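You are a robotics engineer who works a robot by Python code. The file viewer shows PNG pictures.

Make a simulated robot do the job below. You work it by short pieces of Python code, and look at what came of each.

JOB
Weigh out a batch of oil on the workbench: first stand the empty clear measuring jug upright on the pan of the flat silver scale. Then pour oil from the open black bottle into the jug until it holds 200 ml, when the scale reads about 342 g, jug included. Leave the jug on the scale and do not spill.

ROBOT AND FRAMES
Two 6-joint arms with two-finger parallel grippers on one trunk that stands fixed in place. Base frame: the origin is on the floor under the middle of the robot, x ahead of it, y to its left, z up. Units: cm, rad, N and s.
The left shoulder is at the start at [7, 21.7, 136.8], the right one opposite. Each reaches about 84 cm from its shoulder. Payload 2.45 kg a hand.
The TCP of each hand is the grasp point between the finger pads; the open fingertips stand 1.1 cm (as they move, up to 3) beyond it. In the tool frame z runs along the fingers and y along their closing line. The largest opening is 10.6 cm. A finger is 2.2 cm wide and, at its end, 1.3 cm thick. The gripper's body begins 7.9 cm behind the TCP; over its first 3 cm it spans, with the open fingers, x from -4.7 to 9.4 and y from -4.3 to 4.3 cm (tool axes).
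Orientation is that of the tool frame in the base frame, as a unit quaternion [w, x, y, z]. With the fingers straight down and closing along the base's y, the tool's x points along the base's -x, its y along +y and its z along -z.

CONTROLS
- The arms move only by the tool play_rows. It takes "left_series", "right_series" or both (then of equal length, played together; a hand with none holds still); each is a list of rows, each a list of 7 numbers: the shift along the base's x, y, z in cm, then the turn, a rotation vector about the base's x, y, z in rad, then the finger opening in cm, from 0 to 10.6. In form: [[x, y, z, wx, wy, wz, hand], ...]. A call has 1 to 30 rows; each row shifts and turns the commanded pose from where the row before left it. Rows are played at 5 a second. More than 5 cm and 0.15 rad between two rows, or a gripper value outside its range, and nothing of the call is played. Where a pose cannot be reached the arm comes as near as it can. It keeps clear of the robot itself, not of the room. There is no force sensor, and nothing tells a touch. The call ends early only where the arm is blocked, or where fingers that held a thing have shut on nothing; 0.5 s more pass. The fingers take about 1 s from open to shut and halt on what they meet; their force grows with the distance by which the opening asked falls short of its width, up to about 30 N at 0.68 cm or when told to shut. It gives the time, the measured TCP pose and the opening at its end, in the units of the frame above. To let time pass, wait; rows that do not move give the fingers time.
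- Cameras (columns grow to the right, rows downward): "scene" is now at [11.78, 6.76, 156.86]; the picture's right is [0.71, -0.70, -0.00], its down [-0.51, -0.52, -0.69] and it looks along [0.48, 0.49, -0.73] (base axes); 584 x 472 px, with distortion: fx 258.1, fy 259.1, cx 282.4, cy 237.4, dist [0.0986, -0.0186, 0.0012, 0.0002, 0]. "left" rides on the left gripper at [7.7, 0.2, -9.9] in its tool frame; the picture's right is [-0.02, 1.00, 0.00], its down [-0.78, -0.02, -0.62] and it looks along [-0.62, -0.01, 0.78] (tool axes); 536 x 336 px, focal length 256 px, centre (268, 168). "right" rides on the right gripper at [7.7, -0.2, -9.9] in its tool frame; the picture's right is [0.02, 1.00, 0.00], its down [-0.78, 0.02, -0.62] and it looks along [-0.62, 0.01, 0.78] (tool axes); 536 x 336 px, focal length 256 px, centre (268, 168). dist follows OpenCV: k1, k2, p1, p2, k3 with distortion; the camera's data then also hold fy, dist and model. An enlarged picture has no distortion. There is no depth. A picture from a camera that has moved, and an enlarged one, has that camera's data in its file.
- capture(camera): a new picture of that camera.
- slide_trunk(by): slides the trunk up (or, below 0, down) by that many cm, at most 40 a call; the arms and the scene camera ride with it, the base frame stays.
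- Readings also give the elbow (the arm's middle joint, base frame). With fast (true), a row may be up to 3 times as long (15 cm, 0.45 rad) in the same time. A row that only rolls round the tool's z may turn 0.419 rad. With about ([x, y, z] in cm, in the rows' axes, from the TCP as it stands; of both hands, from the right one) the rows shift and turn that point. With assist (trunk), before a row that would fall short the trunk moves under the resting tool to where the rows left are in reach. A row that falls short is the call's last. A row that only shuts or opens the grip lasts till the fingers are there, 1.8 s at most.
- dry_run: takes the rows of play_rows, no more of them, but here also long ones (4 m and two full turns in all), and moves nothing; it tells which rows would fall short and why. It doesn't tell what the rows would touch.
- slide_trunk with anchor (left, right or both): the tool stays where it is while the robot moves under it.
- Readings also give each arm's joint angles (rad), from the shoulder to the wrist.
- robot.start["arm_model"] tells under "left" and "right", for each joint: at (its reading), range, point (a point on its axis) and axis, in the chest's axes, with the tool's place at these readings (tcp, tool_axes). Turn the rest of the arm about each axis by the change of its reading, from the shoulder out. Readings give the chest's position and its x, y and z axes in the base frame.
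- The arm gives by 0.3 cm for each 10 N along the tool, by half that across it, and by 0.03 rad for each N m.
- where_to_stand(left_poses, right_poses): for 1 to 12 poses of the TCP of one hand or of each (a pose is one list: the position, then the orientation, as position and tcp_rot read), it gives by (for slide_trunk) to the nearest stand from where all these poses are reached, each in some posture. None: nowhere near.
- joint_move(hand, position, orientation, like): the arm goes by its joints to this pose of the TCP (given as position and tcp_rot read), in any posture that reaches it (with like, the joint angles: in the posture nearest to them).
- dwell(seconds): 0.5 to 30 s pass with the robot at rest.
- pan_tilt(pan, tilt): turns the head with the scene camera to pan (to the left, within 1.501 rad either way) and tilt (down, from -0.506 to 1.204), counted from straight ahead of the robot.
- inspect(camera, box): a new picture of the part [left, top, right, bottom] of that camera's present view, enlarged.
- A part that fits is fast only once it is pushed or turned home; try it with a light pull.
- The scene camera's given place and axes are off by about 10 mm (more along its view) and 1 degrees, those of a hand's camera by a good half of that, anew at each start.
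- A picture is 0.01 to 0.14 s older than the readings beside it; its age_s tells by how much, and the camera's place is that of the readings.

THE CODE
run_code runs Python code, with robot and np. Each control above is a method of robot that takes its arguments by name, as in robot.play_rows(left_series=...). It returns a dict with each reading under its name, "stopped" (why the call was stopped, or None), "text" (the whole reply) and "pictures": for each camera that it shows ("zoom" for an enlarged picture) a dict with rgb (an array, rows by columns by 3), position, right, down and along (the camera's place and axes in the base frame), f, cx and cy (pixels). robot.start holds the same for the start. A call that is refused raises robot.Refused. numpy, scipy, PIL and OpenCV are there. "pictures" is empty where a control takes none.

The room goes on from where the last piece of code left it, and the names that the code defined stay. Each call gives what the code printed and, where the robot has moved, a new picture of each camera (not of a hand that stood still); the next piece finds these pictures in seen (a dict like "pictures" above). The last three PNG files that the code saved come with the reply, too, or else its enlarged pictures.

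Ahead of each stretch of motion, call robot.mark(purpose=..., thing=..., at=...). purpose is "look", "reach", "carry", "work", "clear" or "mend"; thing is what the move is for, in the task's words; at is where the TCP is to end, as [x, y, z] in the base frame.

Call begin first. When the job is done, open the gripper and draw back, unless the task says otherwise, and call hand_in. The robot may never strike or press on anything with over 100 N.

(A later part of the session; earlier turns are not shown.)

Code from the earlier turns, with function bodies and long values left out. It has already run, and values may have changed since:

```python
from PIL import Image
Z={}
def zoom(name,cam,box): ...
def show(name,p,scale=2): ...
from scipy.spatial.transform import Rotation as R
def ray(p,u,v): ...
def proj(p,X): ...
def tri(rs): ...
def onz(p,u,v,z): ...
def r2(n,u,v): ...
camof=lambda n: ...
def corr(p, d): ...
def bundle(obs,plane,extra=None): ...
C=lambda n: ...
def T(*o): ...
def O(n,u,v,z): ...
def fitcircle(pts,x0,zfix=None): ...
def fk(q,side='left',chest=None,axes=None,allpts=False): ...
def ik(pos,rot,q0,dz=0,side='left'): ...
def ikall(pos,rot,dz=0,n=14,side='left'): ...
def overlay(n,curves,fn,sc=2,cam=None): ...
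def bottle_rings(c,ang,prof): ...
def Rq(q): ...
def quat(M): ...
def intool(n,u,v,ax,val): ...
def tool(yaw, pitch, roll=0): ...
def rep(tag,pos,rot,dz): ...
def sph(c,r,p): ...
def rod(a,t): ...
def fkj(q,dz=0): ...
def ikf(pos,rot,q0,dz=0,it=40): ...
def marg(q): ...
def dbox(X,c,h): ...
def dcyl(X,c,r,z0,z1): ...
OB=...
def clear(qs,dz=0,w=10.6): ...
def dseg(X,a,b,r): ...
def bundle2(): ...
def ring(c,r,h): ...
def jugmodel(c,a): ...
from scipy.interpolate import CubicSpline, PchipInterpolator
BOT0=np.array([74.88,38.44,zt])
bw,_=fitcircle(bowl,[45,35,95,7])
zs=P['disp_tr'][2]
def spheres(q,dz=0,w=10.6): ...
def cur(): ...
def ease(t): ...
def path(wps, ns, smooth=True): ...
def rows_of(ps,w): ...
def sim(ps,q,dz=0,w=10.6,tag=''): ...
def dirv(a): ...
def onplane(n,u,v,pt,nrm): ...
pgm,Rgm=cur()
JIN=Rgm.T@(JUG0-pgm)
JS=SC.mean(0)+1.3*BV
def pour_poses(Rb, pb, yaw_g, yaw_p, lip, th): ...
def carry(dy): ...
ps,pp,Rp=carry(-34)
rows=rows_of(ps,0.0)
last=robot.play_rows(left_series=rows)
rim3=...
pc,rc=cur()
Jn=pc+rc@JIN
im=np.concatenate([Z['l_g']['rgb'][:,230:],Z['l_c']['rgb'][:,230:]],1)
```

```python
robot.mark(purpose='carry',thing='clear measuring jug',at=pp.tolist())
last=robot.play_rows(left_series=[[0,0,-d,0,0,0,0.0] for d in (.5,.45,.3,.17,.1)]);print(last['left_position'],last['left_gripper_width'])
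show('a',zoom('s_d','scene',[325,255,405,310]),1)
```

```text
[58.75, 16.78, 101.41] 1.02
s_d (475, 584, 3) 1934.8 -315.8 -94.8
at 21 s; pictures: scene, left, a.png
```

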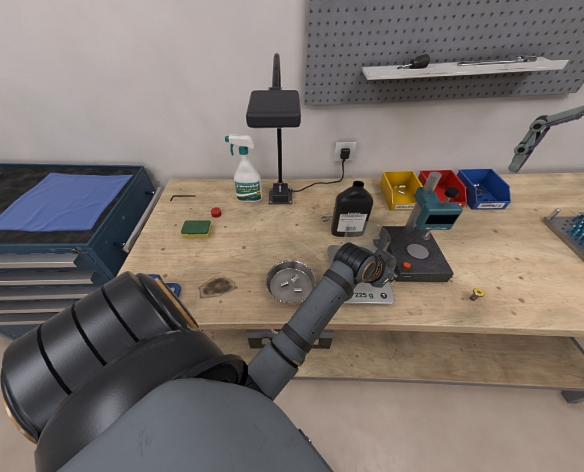

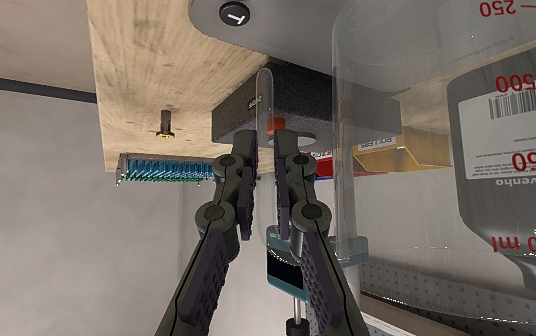

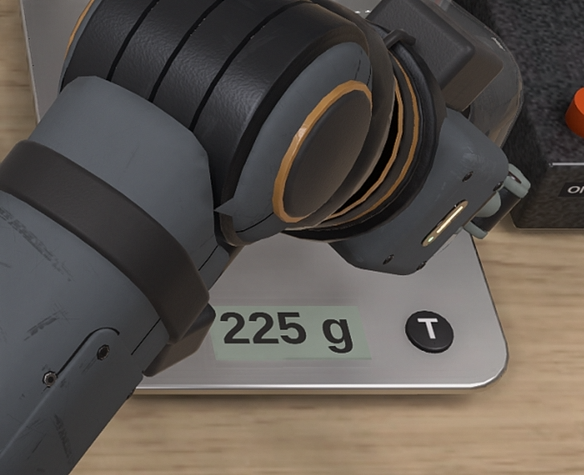

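```python
JUG0=np.array([62.25,25.9,zs])
OB['jug']=lambda X:np.minimum(np.minimum(dcyl(X,JUG0,5.9,zs,zs+14.5),dcyl(X,JUG0+5.3*dirv(76),2.2,zs+11,zs+14.5)),99)
OB['handle']=lambda X:np.minimum(dseg(X,JUG0+9.5*dirv(-104)+[0,0,3],JUG0+9.5*dirv(-104)+[0,0,13],.7),dseg(X,JUG0+6*dirv(-104)+[0,0,13.2],JUG0+9.2*dirv(-104)+[0,0,13.2],.9))
OB['rhand']=lambda X:dcyl(X,np.array([59,1.8]),9,134,165)
YG,PG,DZ=-42.0,12.0,-21.0
Rb=tool(YG,PG);pb=BOT0+[0,0,8.8]-0.5*dirv(YG)
qb,e=ikf(pb,Rb,[1.04,.56,0,.63,1.5,-1.2,1.85],DZ);print(qb,e,clear([qb],DZ))
preb=pb-9.5*dirv(YG)+[0,0,0.8]
qpb=sim(path([(pb,Rb),(preb,Rb)],[8]),qb,DZ,10.6,'pre')
hi=preb-[0,0,DZ]
pc,rc=cur()
ret=pc-6.5*rc[:,2]
qr=sim(path([(pc,rc),(ret,rc)],[6]),last['left_joint angles'],0,2.6,'ret')
oris=[fkj(qr+(qpb-qr)*t) for t in (1/3,2/3)]
print([o[0] for o in oris],[o[1][:,2] for o in oris])
def tl(t): return tool(-12+(YG+12)*t,45+(PG-45)*t*t,180-180*t)
ps2=path([(ret,rc),(np.array([54.5,23,114]),tl(.3)),(np.array([60.5,35,119.3]),tl(.68)),(hi,Rb)],[9,11,10])
sim(ps2[:8],qr,0,2.6,'over a');sim(ps2,qr,0,10.6,'over')
rows2=rows_of(ps2,np.clip(np.linspace(-3,13,30),2.6,10.6))
print(np.linalg.norm(np.array(rows2)[:,3:6],axis=1).max())
print(robot.dry_run(left_series=rows_of([(pc,rc)]+ps2[::2],2.6))['text'])
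for d in np.linspace(0,DZ,4): print(clear([qpb],d))
```

```text
[ 1.05  0.55  0.    0.46  1.61 -1.23  1.65] 0.0006711049677731899 {'lamp': 26.4, 'bench': 5.8, 'bowl': 5.7, 'jug': 4.2, 'bottle': 0.1, 'spray': 16.9, 'lpost': 13.9, 'gauge': 12.6, 'neck': 27.8, 'handle': 16.1, 'rhand': 39.6}
pre end [ 0.77  0.76  0.    0.79  1.83 -1.28  1.77] err 0.0 marg 0.43 maxstep 0.06 min|q6| 1.23 minq4 0.46
     {'lamp': 24.8, 'bench': 5.8, 'bowl': 4.8, 'jug': 4.2, 'bottle': 0.1, 'spray': 13.1, 'lpost': 12.7, 'gauge': 12.6, 'neck': 24.5, 'handle': 16.1, 'rhand': 39.6}
ret end [ 0.   -0.06  0.    2.11  0.1  -1.35 -0.22] err 0.01 marg 0.32 maxstep 0.06 min|q6| 1.18 minq4 1.86
     {'lamp': 19.5, 'bench': 9.1, 'bowl': 10.6, 'jug': 0.3, 'bottle': 20.6, 'spray': 51.5, 'lpost': 47.4, 'gauge': 10.2, 'neck': 30.0, 'handle': -0.1, 'rhand': 17.8}
[array([ 59.93,  18.36, 102.23]), array([ 64.99,  28.14, 106.76])] [array([ 0.52, -0.44, -0.73]), array([ 0.5 , -0.64, -0.58])]
over a end [ 0.09  0.23  0.    2.17  0.4  -1.45  0.43] err 0.01 marg 0.34 maxstep 0.13 min|q6| 1.35 minq4 2.11
     {'lamp': 13.4, 'bench': 13.7, 'bowl': 13.6, 'jug': 1.9, 'bottle': 21.8, 'spray': 48.3, 'lpost': 45.2, 'gauge': 14.8, 'neck': 24.4, 'handle': 2.6, 'rhand': 16.2}
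over end [ 0.77  0.76  0.    0.79  1.83 -1.28  1.77] err 0.01 marg 0.34 maxstep 0.15 min|q6| 0.92 minq4 0.79
     {'lamp': 1.6, 'bench': 14.9, 'bowl': 13.6, 'jug': 0.3, 'bottle': 9.6, 'spray': 14.5, 'lpost': 12.7, 'gauge': 14.1, 'neck': 4.3, 'handle': 4.3, 'rhand': 14.6}
0.13306207805938916
every row is in reach
{'lamp': 6.1, 'bench': 27.6, 'bowl': 25.8, 'jug': 15.1, 'bottle': 9.6, 'spray': 14.5, 'lpost': 12.7, 'gauge': 22.2, 'neck': 4.9, 'handle': 24.1, 'rhand': 32.2}
{'lamp': 11.6, 'bench': 20.6, 'bowl': 19.0, 'jug': 9.4, 'bottle': 4.4, 'spray': 13.1, 'lpost': 12.7, 'gauge': 22.1, 'neck': 11.0, 'handle': 20.7, 'rhand': 35.6}
{'lamp': 18.1, 'bench': 13.6, 'bowl': 12.6, 'jug': 6.5, 'bottle': 3.9, 'spray': 13.1, 'lpost': 12.7, 'gauge': 22.1, 'neck': 17.6, 'handle': 19.1, 'rhand': 39.9}
{'lamp': 24.8, 'bench': 6.6, 'bowl': 6.7, 'jug': 7.2, 'bottle': 3.9, 'spray': 13.1, 'lpost': 12.7, 'gauge': 22.1, 'neck': 24.5, 'handle': 19.7, 'rhand': 43.8}
at 21 s; pictures: scene
```

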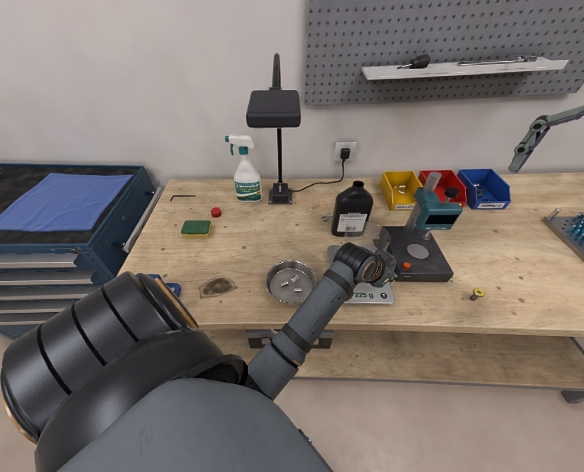

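```python
YG,PG,DZ=-41.5,12.0,-20.0
Rb=tool(YG,PG);pb=BOT0+[0,0,8.8]-0.5*dirv(YG)
qb,e=ikf(pb,Rb,[1.04,.56,0,.63,1.5,-1.2,1.85],DZ);print(qb,e)
preb=pb-9.5*dirv(YG)+[0,0,0.3]
qpb=sim(path([(pb,Rb),(preb,Rb)],[8]),qb,DZ,10.6,'pre')
hi=preb-[0,0,DZ]
def tl(t): return tool(-12+(YG+12)*t,45+(PG-45)*min(1,1.25*t),180-180*t)
ps2=path([(ret,rc),(np.array([52.8,22,112.5]),tl(.28)),(np.array([58.5,35.5,115.5]),tl(.68)),(hi,Rb)],[9,11,10])
sim(ps2[:13],qr,0,2.6,'over a');sim(ps2[12:],qr,0,10.6,'over')
w2=np.clip(np.linspace(-5,13,30),2.6,10.6)
rows2=rows_of(ps2,w2)
print(np.linalg.norm(np.array(rows2)[:,3:6],axis=1).max())
print(robot.dry_run(left_series=rows_of([(pc,rc)]+ps2[::2],2.6))['text'])
```

```text
[ 1.04  0.54  0.    0.45  1.62 -1.21  1.64] 0.0013995865169810723
pre end [ 0.75  0.75  0.    0.78  1.84 -1.26  1.74] err 0.0 marg 0.42 maxstep 0.06 min|q6| 1.21 minq4 0.45
     {'lamp': 25.2, 'bench': 5.8, 'bowl': 5.2, 'jug': 4.1, 'bottle': 0.1, 'spray': 13.4, 'lpost': 12.8, 'gauge': 12.5, 'neck': 25.0, 'handle': 16.0, 'rhand': 39.2}
over a end [-0.13  0.85  0.    2.21  0.82 -0.85  1.22] err 0.01 marg 0.26 maxstep 0.18 min|q6| 0.85 minq4 2.11
     {'lamp': 12.2, 'bench': 13.7, 'bowl': 13.6, 'jug': 2.4, 'bottle': 20.9, 'spray': 44.2, 'lpost': 42.0, 'gauge': 14.8, 'neck': 21.8, 'handle': 2.6, 'rhand': 17.7}
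over end [ 0.75  0.75  0.    0.78  1.84 -1.26  1.74] err 0.01 marg 0.3 maxstep 0.27 min|q6| 0.39 minq4 0.78
     {'lamp': 5.4, 'bench': 17.8, 'bowl': 14.3, 'jug': 4.1, 'bottle': 8.3, 'spray': 14.2, 'lpost': 12.8, 'gauge': 16.3, 'neck': 6.1, 'handle': 10.1, 'rhand': 16.8}
0.14574881716449717
every row is in reach
at 21 s; pictures: scene
```

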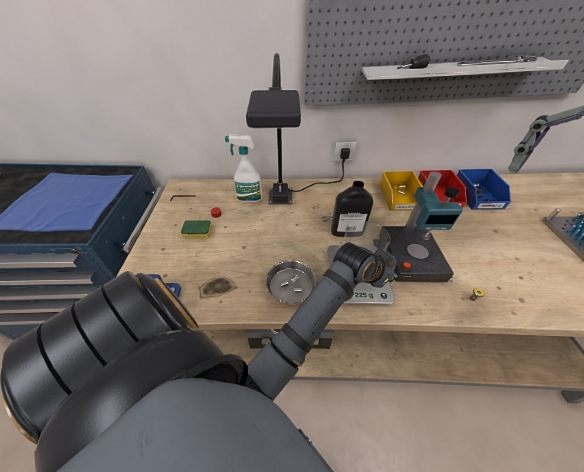

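```python
d=-0.1*rc[:,1]
rows=[[*d,0,0,0,1.9],[*d,0,0,0,2.6],[0,0,0,0,0,0,2.6]]
W1=(np.array([52.8,22,112.5]),tl(.28))
psA=path([(pc+2*d,rc),(ret+2*d,rc),W1],[8,10])
sim(psA[5:],last['left_joint angles'],0,2.6,'A')
rows=[[float(x) for x in r] for r in rows]+rows_of(psA,2.6)
robot.mark(purpose='clear',thing='clear measuring jug',at=W1[0].tolist())
last=robot.play_rows(left_series=rows);print(last['text'])
show('a',zoom('s_e','scene',[305,195,435,320]))
```

```text
A end [-0.09  0.59  0.    2.26  0.62 -1.05  0.93] err 0.0 marg 0.26 maxstep 0.14 min|q6| 1.05 minq4 2.01
     {'lamp': 14.2, 'bench': 11.3, 'bowl': 12.1, 'jug': 1.8, 'bottle': 22.0, 'spray': 46.7, 'lpost': 44.3, 'gauge': 12.9, 'neck': 24.3, 'handle': 1.0, 'rhand': 17.8}
clock: 25.2
left_position: [52.79, 22.09, 112.47]
left_tcp_rot: [0.386, -0.229, 0.849, -0.278]
left_gripper_width: 2.65
left_joint angles: [-0.105, 0.625, 0.0, 2.271, 0.632, -1.035, 0.962]
left_elbow: [7.33, 39.12, 112.45]
right_position: [60.72, 1.89, 136.32]
right_tcp_rot: [-0.003, 0.0, 1.0, -0.002]
right_gripper_width: 10.59
right_joint angles: [1.925, -0.387, 0.0, 0.047, 0.14, -1.948, 0.417]
right_elbow: [31.63, -10.51, 149.1]
left joints allow a turn about the tool's z of: [3.84, -1.92]
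trunk travel left (down, up): [-84.0, 10.0]
chest position: [0.36, 0.25, 136.67]
chest axes: [[1.0, 0.0, -0.003], [0.0, 1.0, -0.0014], [0.003, 0.0014, 1.0]]
head pan, tilt: [0.792, 0.81]
s_e (475, 584, 3) 992.7 -35.6 161.9
at 25 s; pictures: scene, left, a.png
```

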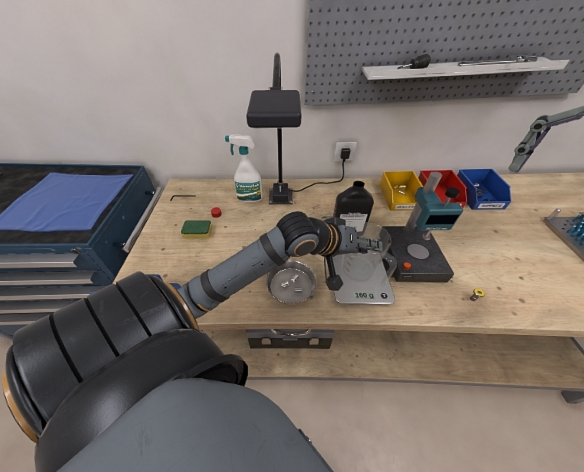

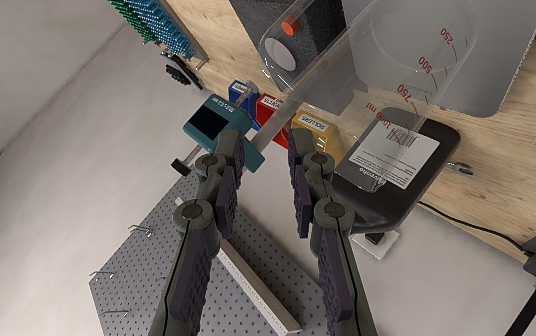

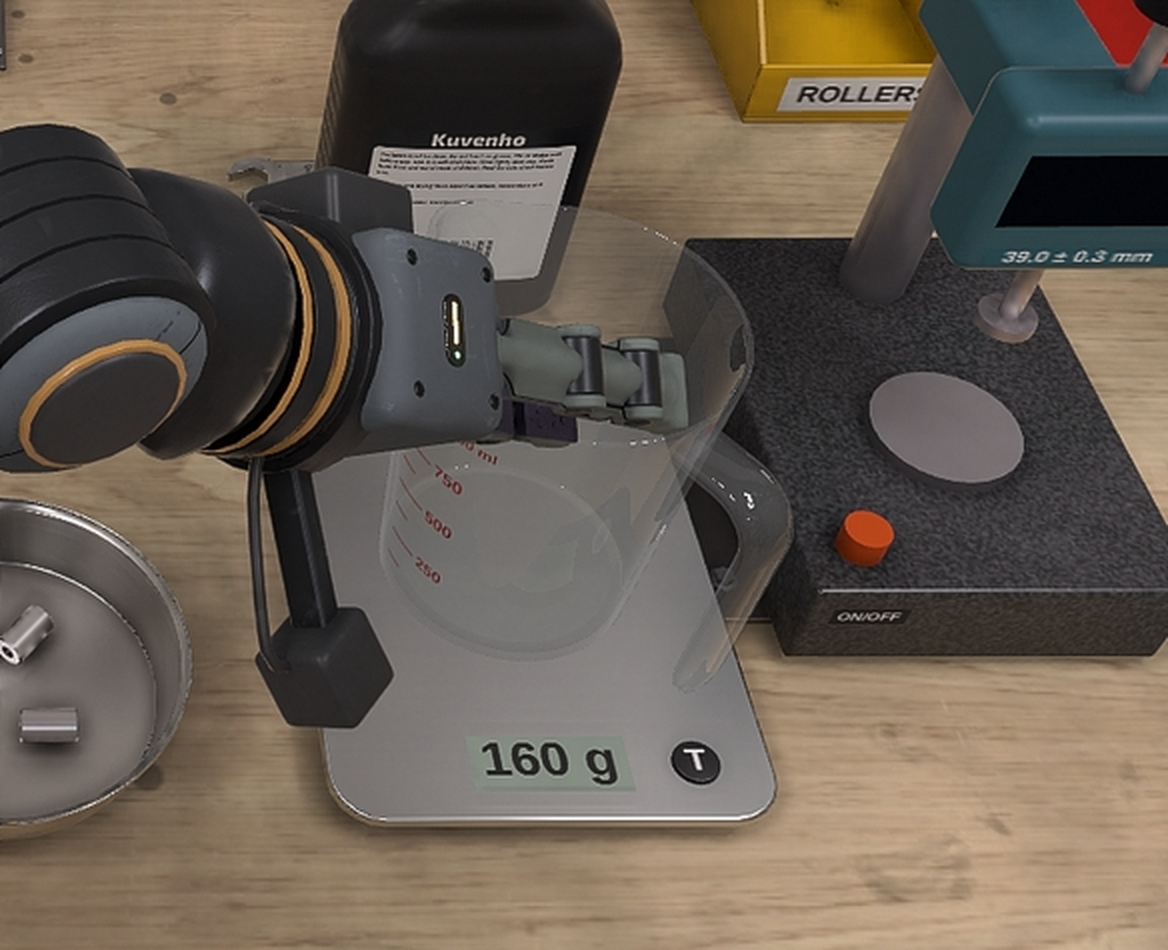

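```python
psB=path([cur(),(np.array([58.5,35.5,115.3]),tl(.68)),(hi,Rb)],[15,11])
sim(psB,last['left_joint angles'],0,10.6,'B')
rows=rows_of(psB,np.clip(np.linspace(1,16,26),2.6,10.6))
t=robot.dry_run(left_series=rows)['text'];print(t)
if 'every row' in t:
    robot.mark(purpose='reach',thing='black bottle of oil',at=pb.tolist())
    last=robot.play_rows(left_series=rows);print(last['text'])
    show('a',zoom('s_f','scene',[305,195,435,320]))
    show('b',zoom('r_f','right',[280,0,536,160]))
    show('c',zoom('l_f','left',[0,0,536,336]))
```

```text
B end [ 0.75  0.75  0.    0.78  1.84 -1.26  1.74] err 0.01 marg 0.26 maxstep 0.17 min|q6| 0.4 minq4 0.78
     {'lamp': 5.5, 'bench': 17.4, 'bowl': 13.7, 'jug': 3.9, 'bottle': 8.2, 'spray': 14.2, 'lpost': 12.8, 'gauge': 16.3, 'neck': 6.1, 'handle': 9.5, 'rhand': 16.4}
every row is in reach
clock: 31.5
left_position: [67.36, 44.98, 118.88]
left_tcp_rot: [0.224, 0.728, -0.276, 0.587]
left_gripper_width: 10.58
left_joint angles: [0.714, 0.766, 0.0, 0.834, 1.862, -1.25, 1.77]
left_elbow: [23.18, 42.41, 122.9]
right_position: [60.77, 1.98, 136.26]
right_tcp_rot: [-0.003, 0.0, 1.0, -0.002]
right_gripper_width: 10.59
right_joint angles: [1.929, -0.386, 0.0, 0.042, 0.141, -1.946, 0.415]
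right_elbow: [31.73, -10.39, 149.21]
left joints allow a turn about the tool's z of: [4.712, -1.222]
trunk travel left (down, up): [-84.0, 10.0]
chest position: [0.49, 0.18, 136.7]
chest axes: [[1.0, 0.0, -0.0039], [0.0, 1.0, -0.002], [0.0039, 0.002, 1.0]]
head pan, tilt: [0.792, 0.81]
s_f (475, 584, 3) 992.7 -35.6 161.9
r_f (336, 536, 3) 535.3 -25.1 351.8
l_f (336, 536, 3) 255.7 268.0 168.0
at 32 s; pictures: scene, left, a.png, b.png, c.png
```

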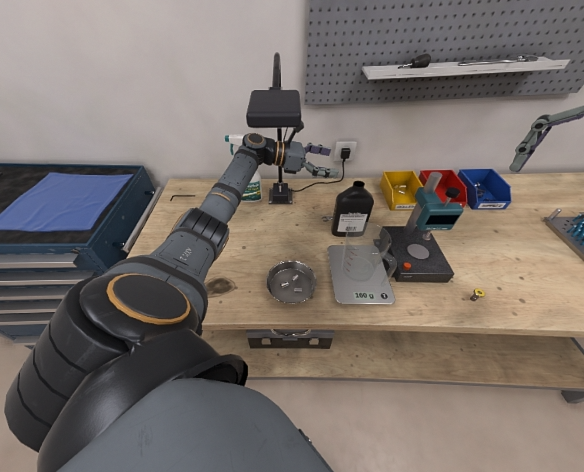

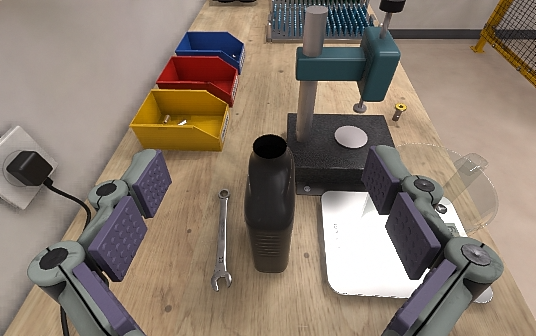

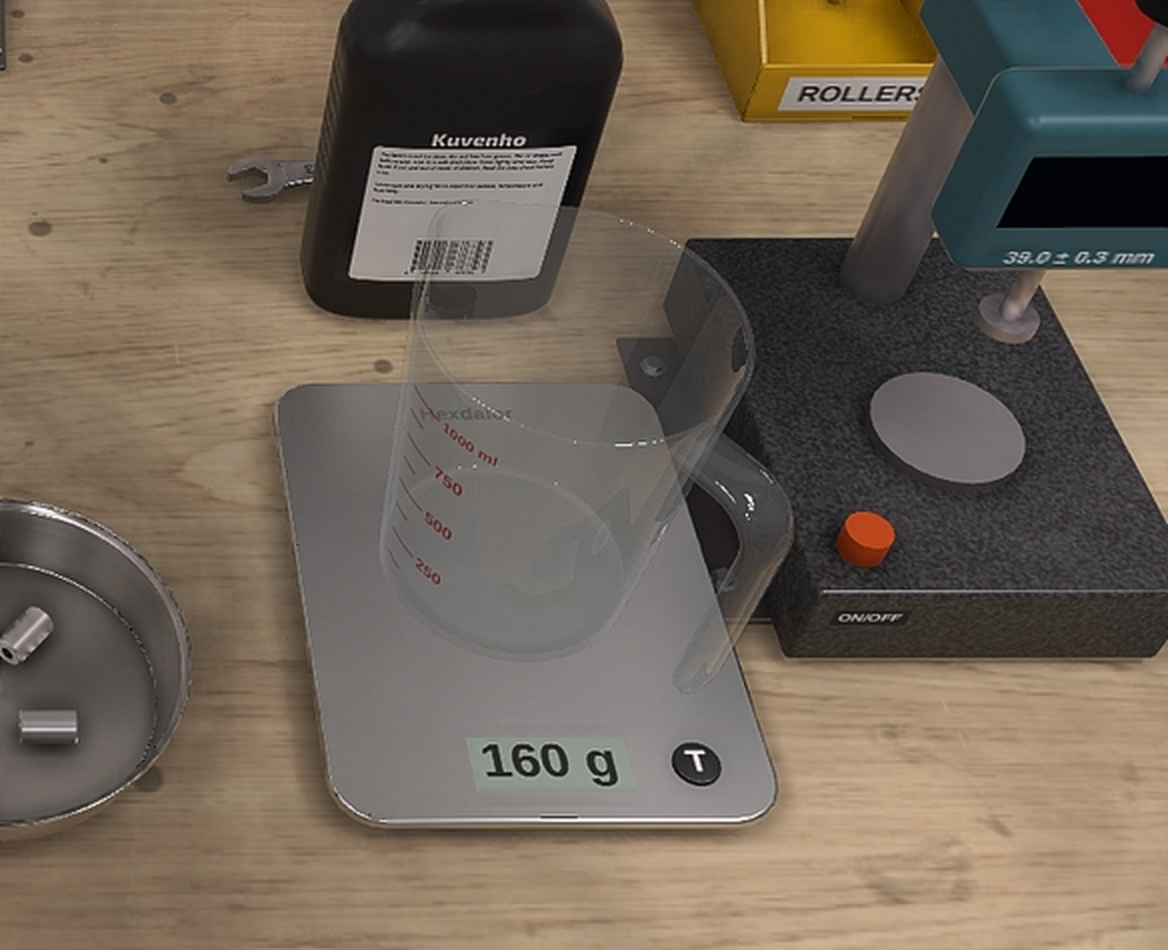

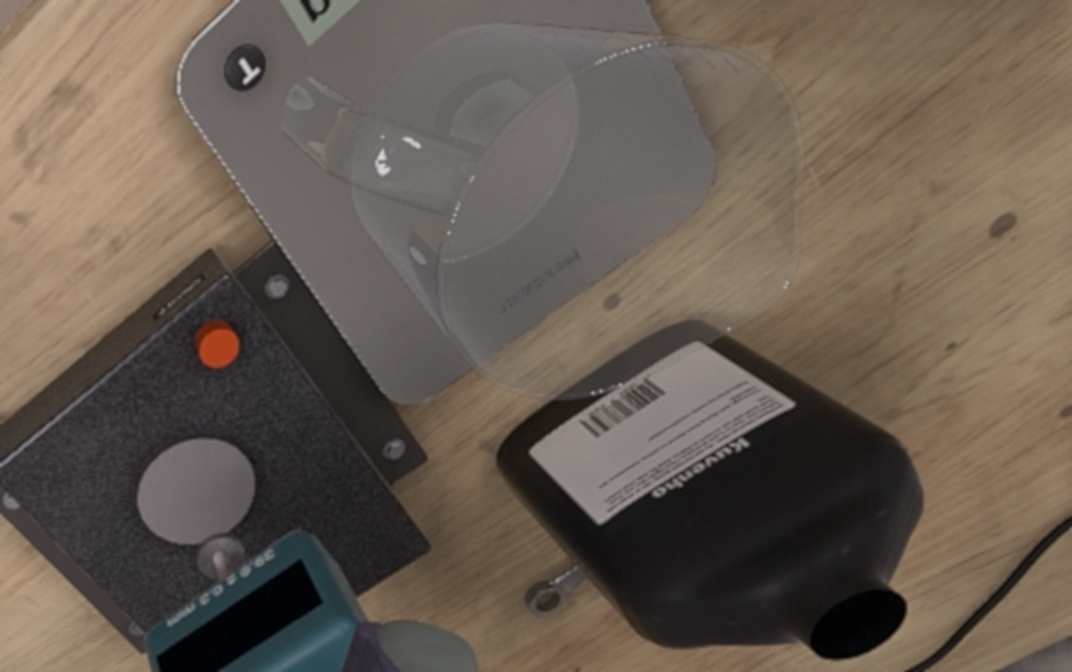

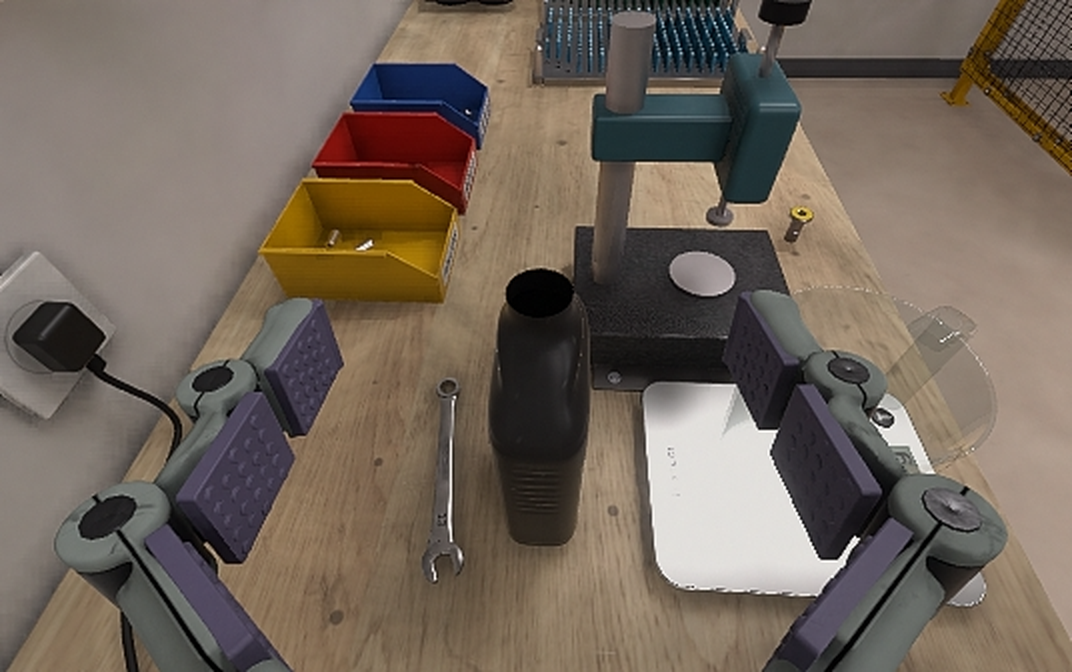

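```python
rim4=[('s_f',*p) for p in [(625,221),(665,239),(720,285),(752,345),(735,402),(650,442),(560,435),(480,400),(425,330)]]+[('r_f',*p) for p in [(450,230),(468,178),(530,108),(600,63),(650,45),(440,290),(470,365),(530,395),(600,392),(730,328)]]+[('l_f',*p) for p in [(830,288),(890,297),(950,335),(995,395),(975,450)]]
jr,e=fitcircle(rim4,[62,26,106,5.9]);print('jug rim',jr,e)
print('mouth',T(('s_bot',638,175),('r_bot',869,590),('l_f',540,293)))
prof=[(0,5.4,2.4,5),(0.8,5.75,2.72,5),(15.3,5.75,2.72,5),(17,4.6,2.6,3.5),(19.5,1.9,1.8,2),(20.94,1.68,1.68,2)]
zoom('l_f2','left',[200,120,340,290])
overlay('l_f2',bottle_rings(BOT0,np.radians(-46.3),prof),'a')
robot.mark(purpose='reach',thing='black bottle of oil',at=pb.tolist())
last=robot.slide_trunk(by=-20);print(last['text'])
```

```text
jug rim [ 61.99  25.61 106.22   5.87] 0.3654426492223477
mouth (array([ 74.69,  38.26, 111.  ]), array([0.08, 0.07, 0.04]))
l_f2 (336, 536, 3) 505.3 264.0 94.9
clock: 34.6
left_position: [67.33, 44.92, 99.05]
left_tcp_rot: [0.223, 0.727, -0.275, 0.589]
left_gripper_width: 10.58
left_joint angles: [0.709, 0.768, 0.0, 0.841, 1.866, -1.246, 1.772]
left_elbow: [23.3, 42.55, 102.54]
right_position: [60.79, 1.86, 116.25]
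right_tcp_rot: [-0.003, 0.0, 1.0, -0.002]
right_gripper_width: 10.59
right_joint angles: [1.925, -0.386, 0.0, 0.047, 0.14, -1.948, 0.415]
right_elbow: [31.59, -10.79, 129.02]
trunk travel left (down, up): [-64.0, 30.0]
chest position: [0.51, 0.29, 116.74]
chest axes: [[1.0, 0.0, -0.0037], [0.0, 1.0, -0.002], [0.0037, 0.002, 1.0]]
head pan, tilt: [0.792, 0.81]
at 35 s; pictures: scene, right, left, a.png
```

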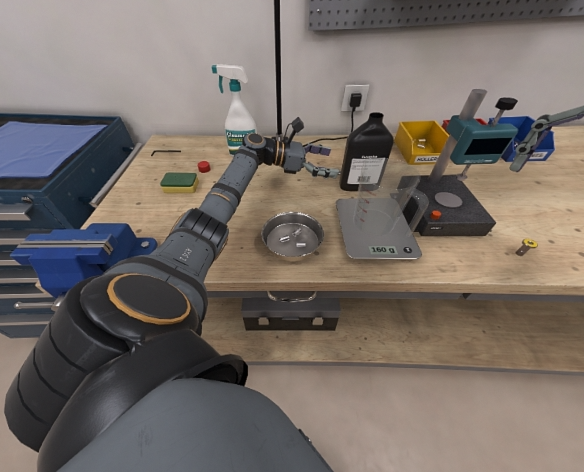

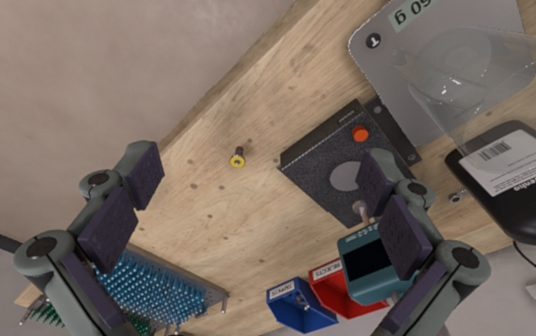

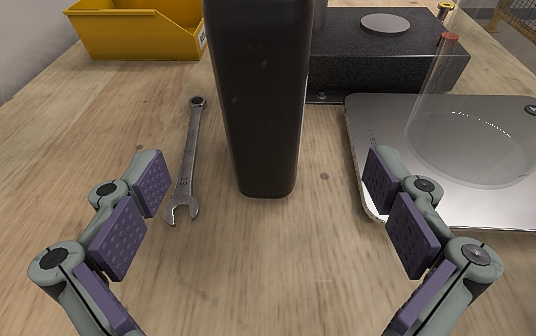

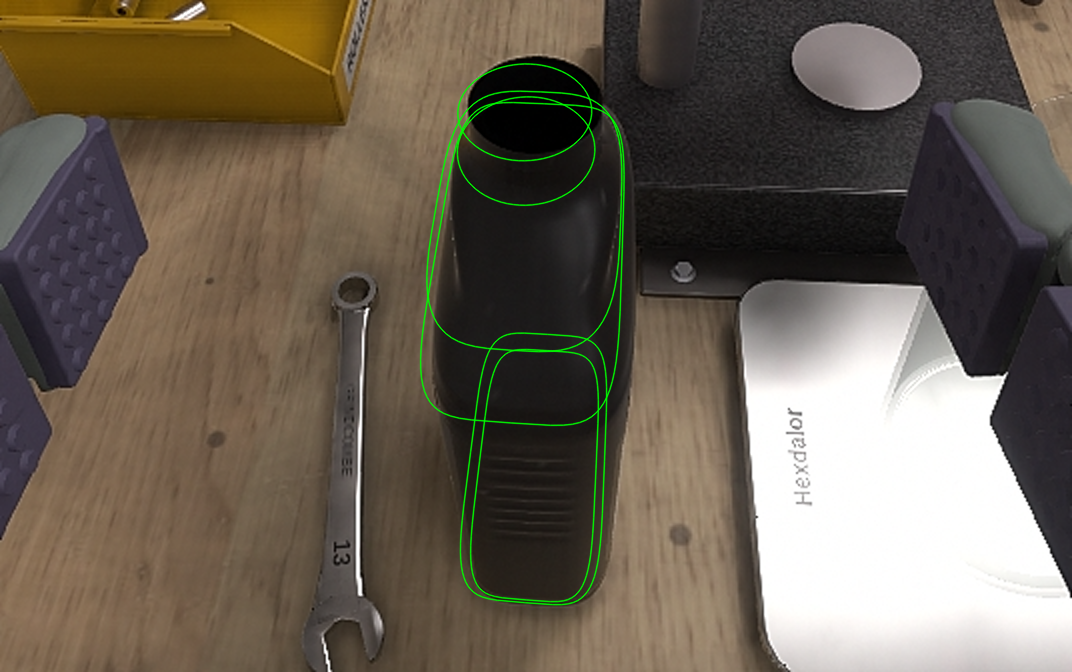

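```python
show('a',zoom('s_v','scene',[0,180,240,340]))
show('b',zoom('s_h','scene',[270,100,450,270]))
zoom('l_h','left',[0,0,536,336])
BOT0=np.array([74.69,38.24,90.0])
prof=[(0,5.4,2.4,5),(0.8,5.75,2.72,5),(15.3,5.75,2.72,5),(17,4.6,2.6,3.5),(19.5,1.9,1.8,2),(21.0,1.68,1.68,2)]
overlay('l_h',bottle_rings(BOT0,np.radians(-45.5),prof[:2]+[(9,5.75,2.72,5),(14,5.75,2.72,5)]),'c')
```

```text
s_v (475, 584, 3) 686.8 694.8 179.4
s_h (475, 584, 3) 737.9 78.7 382.1
l_h (336, 536, 3) 255.7 268.0 168.0
at 35 s; pictures: a.png, b.png, c.png
```

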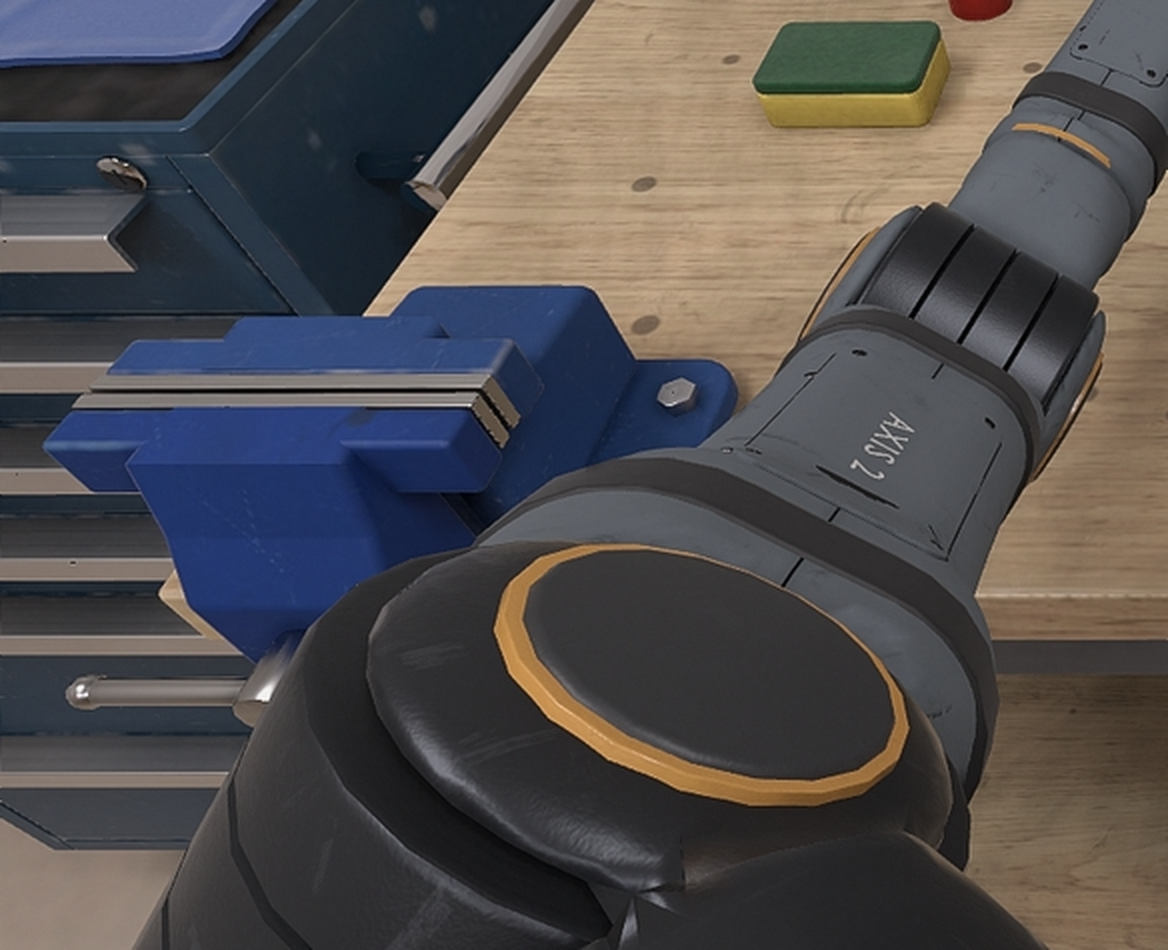

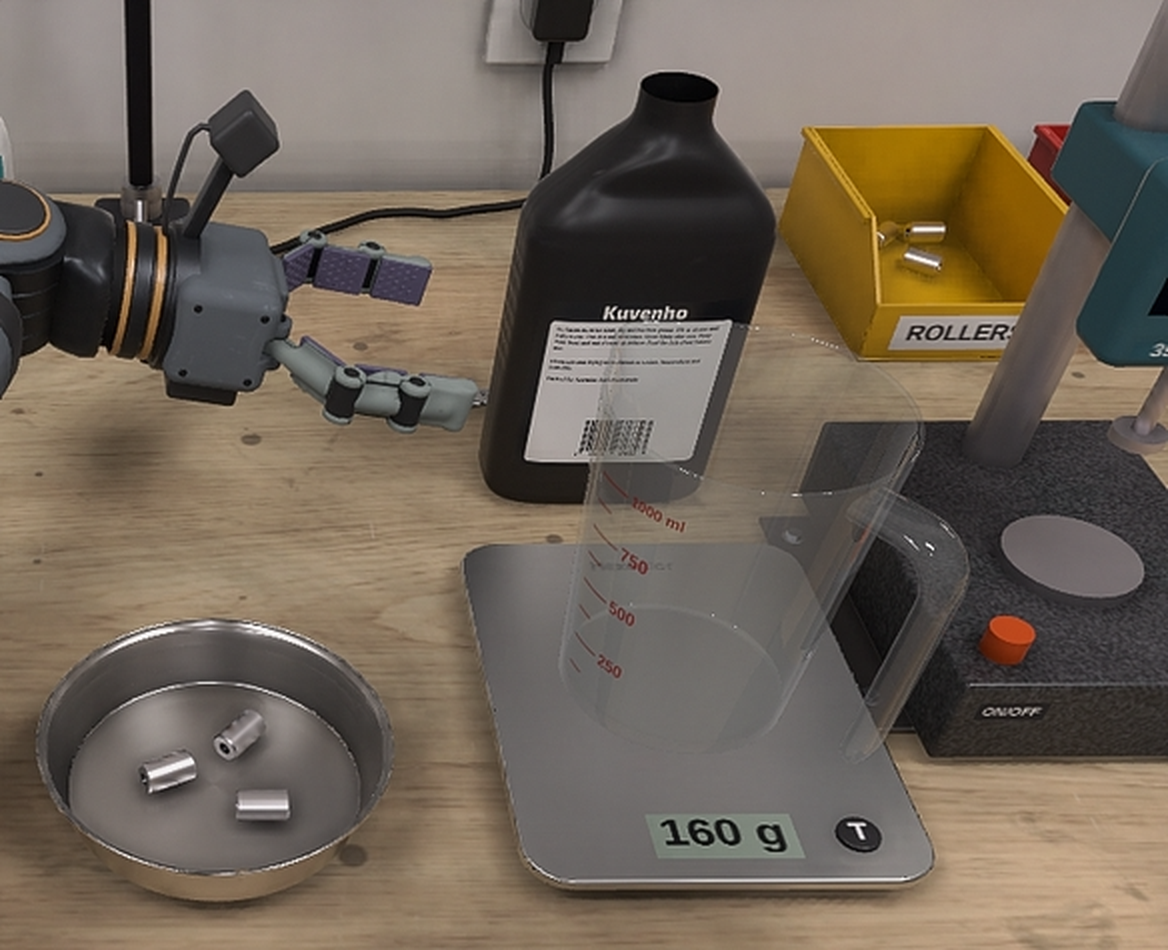

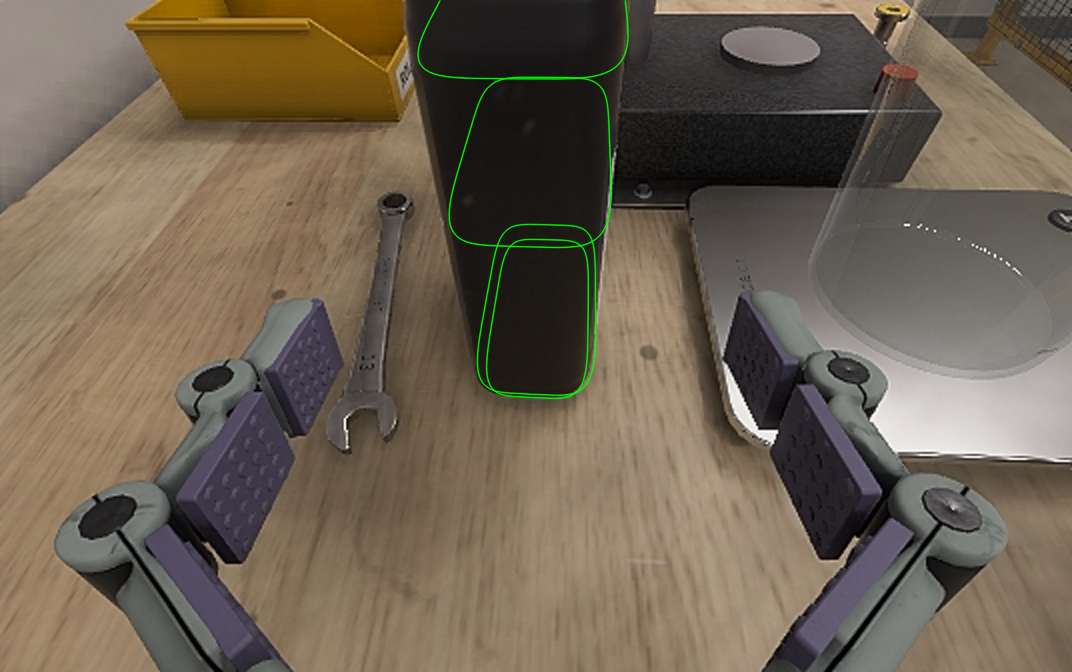

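```python
print('vise flange',O('s_v',735,400,90.5),'jaw',O('s_v',510,340,104),O('s_v',450,445,104))
OB['vise']=lambda X:dbox(X,np.array([10,59,97.]),[9,14,8])
JUG0=np.array([jr[0],jr[1],zs])
YG=-42.5
Rb=tool(YG,PG);BOT0=np.array([74.72,38.28,90.0]);pb=BOT0+[0,0,8.7]-1.2*dirv(-45)
ps=path([cur(),(pb,Rb)],[9])
sim(ps,last['left_joint angles'],-20,10.6,'in')
rows=rows_of(ps,[10.6]*5+[10,9.3,8.6,7.9])+[[0,0,0,0,0,0,w] for w in (7.0,6.2,5.4,0.0,0.0)]
t=robot.dry_run(left_series=rows)['text'];print(t)
if 'every row' in t:
    robot.mark(purpose='reach',thing='black bottle of oil',at=pb.tolist())
    last=robot.play_rows(left_series=rows);print(last['text'],pb)
    show('a',zoom('s_i','scene',[310,100,420,200]))
    zoom('l_i','left',[0,0,536,336])
    show('b',zoom('r_i','right',[376,100,536,260]))
```

```text
vise flange [19.02 59.07 90.5 ] jaw [ 12.48  52.5  104.  ] [  9.23  48.99 104.  ]
in end [ 1.04  0.56  0.    0.45  1.63 -1.24  1.63] err 0.01 marg 0.42 maxstep 0.06 min|q6| 1.24 minq4 0.45
     {'lamp': 25.2, 'bench': 5.8, 'bowl': 5.2, 'jug': 4.6, 'bottle': 0.8, 'spray': 13.6, 'lpost': 12.9, 'gauge': 13.3, 'neck': 24.9, 'handle': 16.5, 'rhand': 39.4, 'vise': 6.7}
every row is in reach
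clock: 39.3
left_position: [73.97, 39.29, 98.77]
left_tcp_rot: [0.229, 0.723, -0.283, 0.587]
left_gripper_width: 5.69
left_joint angles: [1.018, 0.564, 0.0, 0.489, 1.634, -1.244, 1.646]
left_elbow: [29.86, 37.85, 106.16]
right_position: [60.78, 1.86, 116.23]
right_tcp_rot: [-0.003, 0.0, 1.0, -0.002]
right_gripper_width: 10.59
right_joint angles: [1.923, -0.387, 0.0, 0.051, 0.14, -1.95, 0.417]
right_elbow: [31.64, -10.28, 129.08]
left joints allow a turn about the tool's z of: [4.538, -1.396]
trunk travel left (down, up): [-64.0, 30.0]
chest position: [0.33, 0.11, 116.71]
chest axes: [[1.0, -0.0001, -0.0037], [0.0, 1.0, -0.0013], [0.0037, 0.0013, 1.0]]
head pan, tilt: [0.792, 0.81] [73.87 39.13 98.7 ]
s_i (475, 584, 3) 1260.4 -101.0 652.5
l_i (336, 536, 3) 255.7 268.0 168.0
r_i (336, 536, 3) 536.9 -26.8 142.8
at 39 s; pictures: scene, left, a.png, b.png
```

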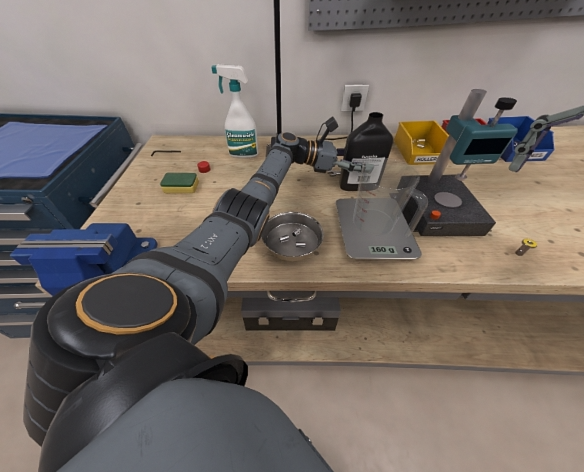

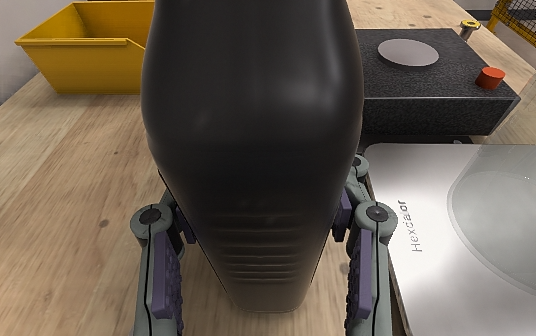

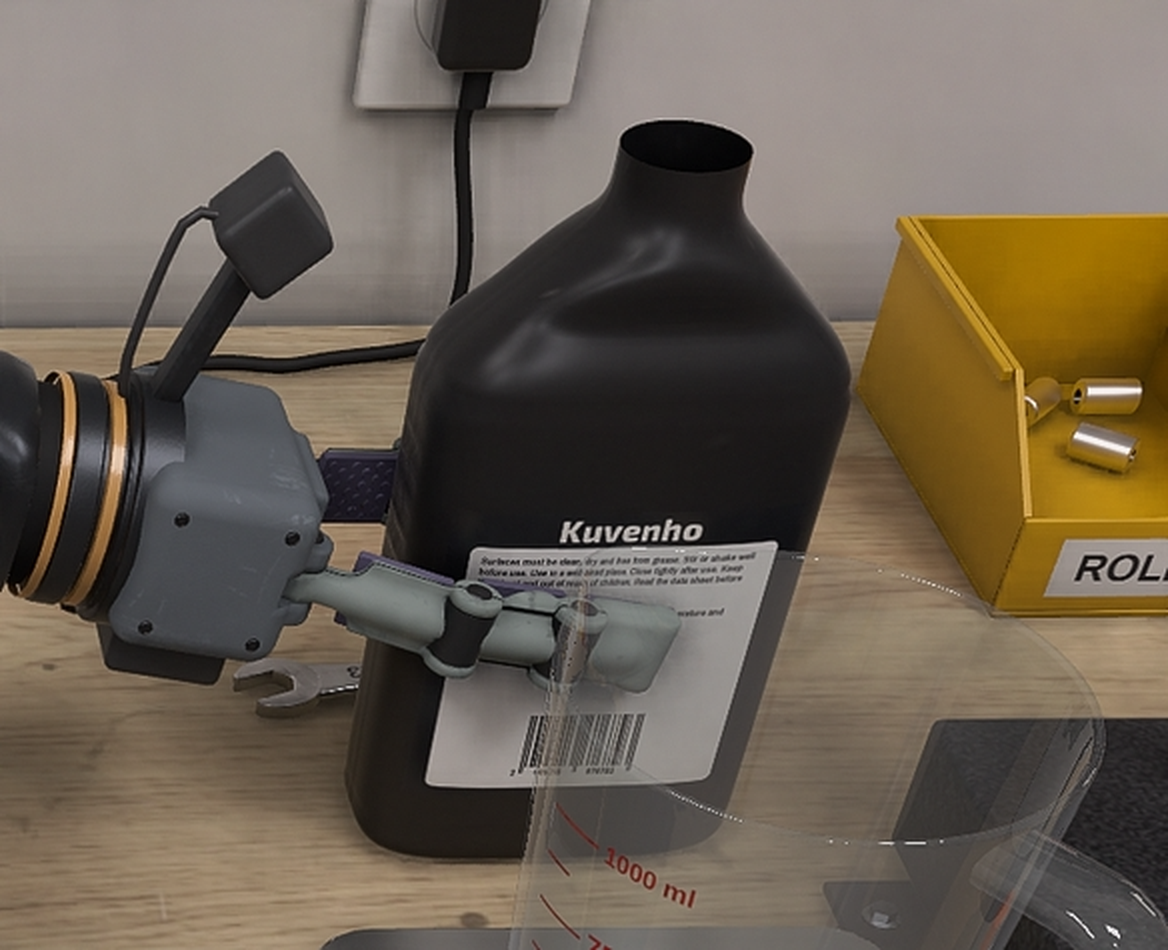

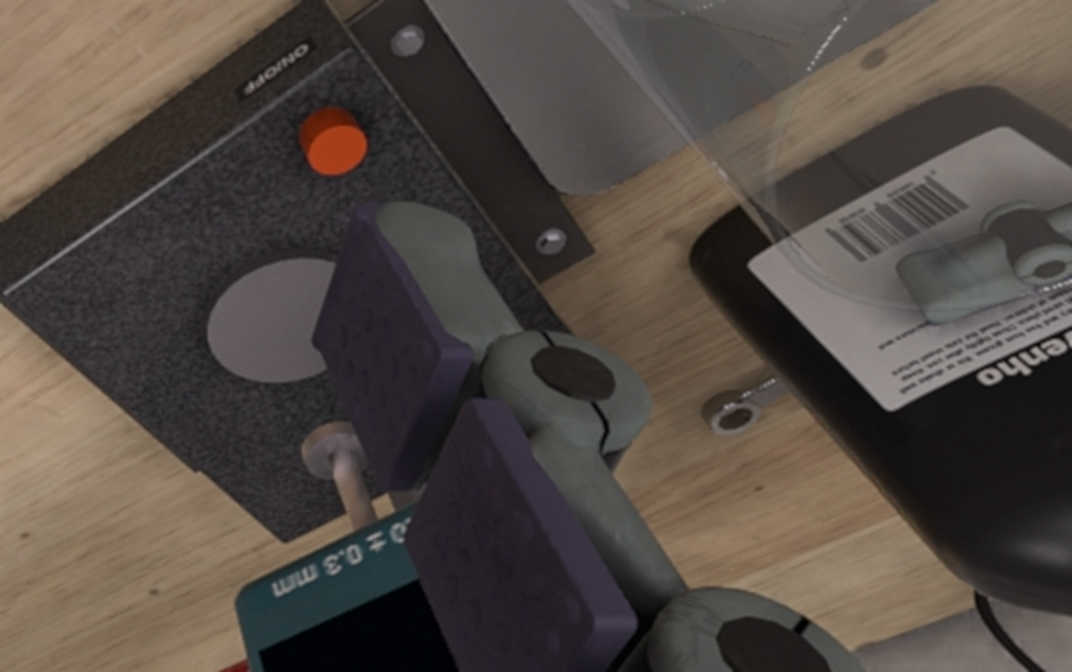

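```python
pbm,Rbm=cur()
print('mouth now',O('s_i',686,146,111.0),'before',O('s_h',679,87,111.0))
print('label',T(('s_i',777,541),('r_i',890,410)),T(('s_i',426,785),('r_i',1005,127)))
BY=-43.0
B0=R.from_euler('z',BY,degrees=True).as_matrix()
Rt=B0.T@Rbm;pt=B0.T@(pbm-BOT0);print('tcp in bottle',pt)
hs=[0,.8,15.3,17,18.3,19.5,21];aa=[5.4,5.75,5.75,4.6,3.1,1.9,1.68];bb=[2.5,2.85,2.85,2.7,2.3,1.8,1.68];nn=[5,5,5,3.5,2.6,2,2]
g=np.mgrid[-5.9:6:.15,-2.95:3:.1,.1:21:.15].reshape(3,-1).T
ins=(np.abs(g[:,0]/(np.interp(g[:,2],hs,aa)-.08))**np.interp(g[:,2],hs,nn)+np.abs(g[:,1]/(np.interp(g[:,2],hs,bb)-.08))**np.interp(g[:,2],hs,nn))<1
g=g[ins];dv=.15*.1*.15;LIP=np.array([0,-1.65,21.])
def Vof(th): 
    t=np.radians(th);return (((g-LIP)@[0,np.sin(t),np.cos(t)])<0).sum()*dv
print([(t,round(Vof(t))) for t in (0,30,40,50,55,60,65,70,75,80,85,90,95)])
surf=np.concatenate(bottle_rings([0,0,0],0,[(h,np.interp(h,hs,aa),np.interp(h,hs,bb),np.interp(h,hs,nn)) for h in np.arange(0,21.1,.5)]))
fing=np.array([[x,sg*y,z] for sg in(1,-1) for x in(-1.3,0,1.3) for y,z in [(4.2,2.6),(5.1,-.4),(5.3,-3.6),(4.5,-6)]]+[[x,y,z] for x in(-4.7,3.2) for y in(-4.3,4.3) for z in(-8,-13)]+[[x,y,z] for x in(6.5,10.8) for y in(-1.7,1.7) for z in(-8.5,-13)])
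cloud=np.r_[surf,pt+fing@Rt.T]
from scipy.spatial import cKDTree
an=np.radians(np.arange(0,360,3));jp=[]
for h in np.arange(0,14.6,.5):
    da=np.abs((np.degrees(an)-77+180)%360-180)
    rr=5.08+.85*h/14.5+1.5*np.clip(1-da/35,0,1)*np.clip((h-10)/4.5,0,1)
    jp.append(np.c_[JUG0[0]+rr*np.cos(an),JUG0[1]+rr*np.sin(an),np.full(len(an),zs+h)])
JT=cKDTree(np.concatenate(jp))
back=dirv(BY+90)
lip0=BOT0+B0@LIP+[0,0,10]
d0=(lip0-JUG0)@back;u0=(lip0-JUG0)@dirv(BY);print(d0,u0)
TH=[0,20,40,50,60,70,80,90,100]
fd=PchipInterpolator(TH,[d0,9.5,3.6,2.4,1.8,1.5,1.4,1.4,1.4]);fz=PchipInterpolator(TH,[lip0[2],119,115,113.3,112,110.9,110,109.4,109.2])
def ppose(th):
    B=B0@R.from_euler('x',th,degrees=True).as_matrix()
    lip=JUG0+float(fd(th))*back+u0*max(0,1-th/40)*dirv(BY);lip[2]=fz(th)
    base=lip-B@LIP
    return base+B@pt,B@Rt,base,B
for th in range(0,101,5):
    p,r,base,B=ppose(th);print(th,p,'gap',JT.query(base+cloud@B.T)[0].min().round(1))
sim([ppose(t)[:2] for t in range(0,101,4)],last['left_joint angles'],-10,5.7,'pour')
import PIL;from PIL import ImageFont
print(PIL.__version__)
for f in ['LiberationSans-Bold.ttf','Arimo-Bold.ttf','arialbd.ttf','DejaVuSans-Bold.ttf','FreeSansBold.ttf']:
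    try: ImageFont.truetype(f,20);print('have',f)
    except Exception as e: pass
```

```text
mouth now [ 74.62  38.34 111.  ] before [ 74.45  38.25 111.  ]
label (array([ 76.59,  33.72, 100.65]), array([0.02, 0.02])) (array([70.27, 39.69, 92.65]), array([0.03, 0.03]))
tcp in bottle [-1.24  0.23  8.77]
[(0, 1077), (30, 1069), (40, 1062), (50, 1044), (55, 1027), (60, 1001), (65, 964), (70, 905), (75, 807), (80, 623), (85, 406), (90, 204), (95, 32)]
16.29913192440427 0.6729204341632704
0 [ 73.97  39.29 108.77] gap 6.7
5 [ 73.41  38.82 108.65] gap 6.0
10 [ 72.88  38.37 108.49] gap 5.3
15 [ 72.36  37.94 108.31] gap 4.6
20 [ 71.86  37.52 108.15] gap 3.9
25 [ 71.3   37.04 107.88] gap 2.9
30 [ 70.69  36.51 107.47] gap 2.0
35 [ 70.17  36.08 107.07] gap 1.6
40 [ 69.88  35.89 106.84] gap 1.7
45 [ 69.86  35.87 106.79] gap 1.8
50 [ 69.93  35.95 106.88] gap 1.6
55 [ 70.05  36.07 107.14] gap 1.5
60 [ 70.17  36.2  107.51] gap 1.4
65 [ 70.29  36.33 107.96] gap 1.4
70 [ 70.38  36.43 108.48] gap 1.5
75 [ 70.45  36.5  109.06] gap 1.5
80 [ 70.47  36.53 109.72] gap 1.7
85 [ 70.46  36.51 110.45] gap 1.8
90 [ 70.38  36.42 111.28] gap 2.0
95 [ 70.23  36.27 112.2 ] gap 2.4
100 [ 70.03  36.05 113.17] gap 2.7
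pour end [ 0.47  0.66  0.    1.28  1.97 -0.75  0.13] err 0.01 marg 0.36 maxstep 0.18 min|q6| 0.75 minq4 0.39
     {'lamp': 15.3, 'bench': 11.2, 'bowl': 9.4, 'jug': 1.7, 'bottle': -3.2, 'spray': 16.2, 'lpost': 13.6, 'gauge': 12.2, 'neck': 17.4, 'handle': 13.2, 'rhand': 29.9, 'vise': 6.1}
12.3.0
at 39 s; pictures: none, as the robot has not moved
```

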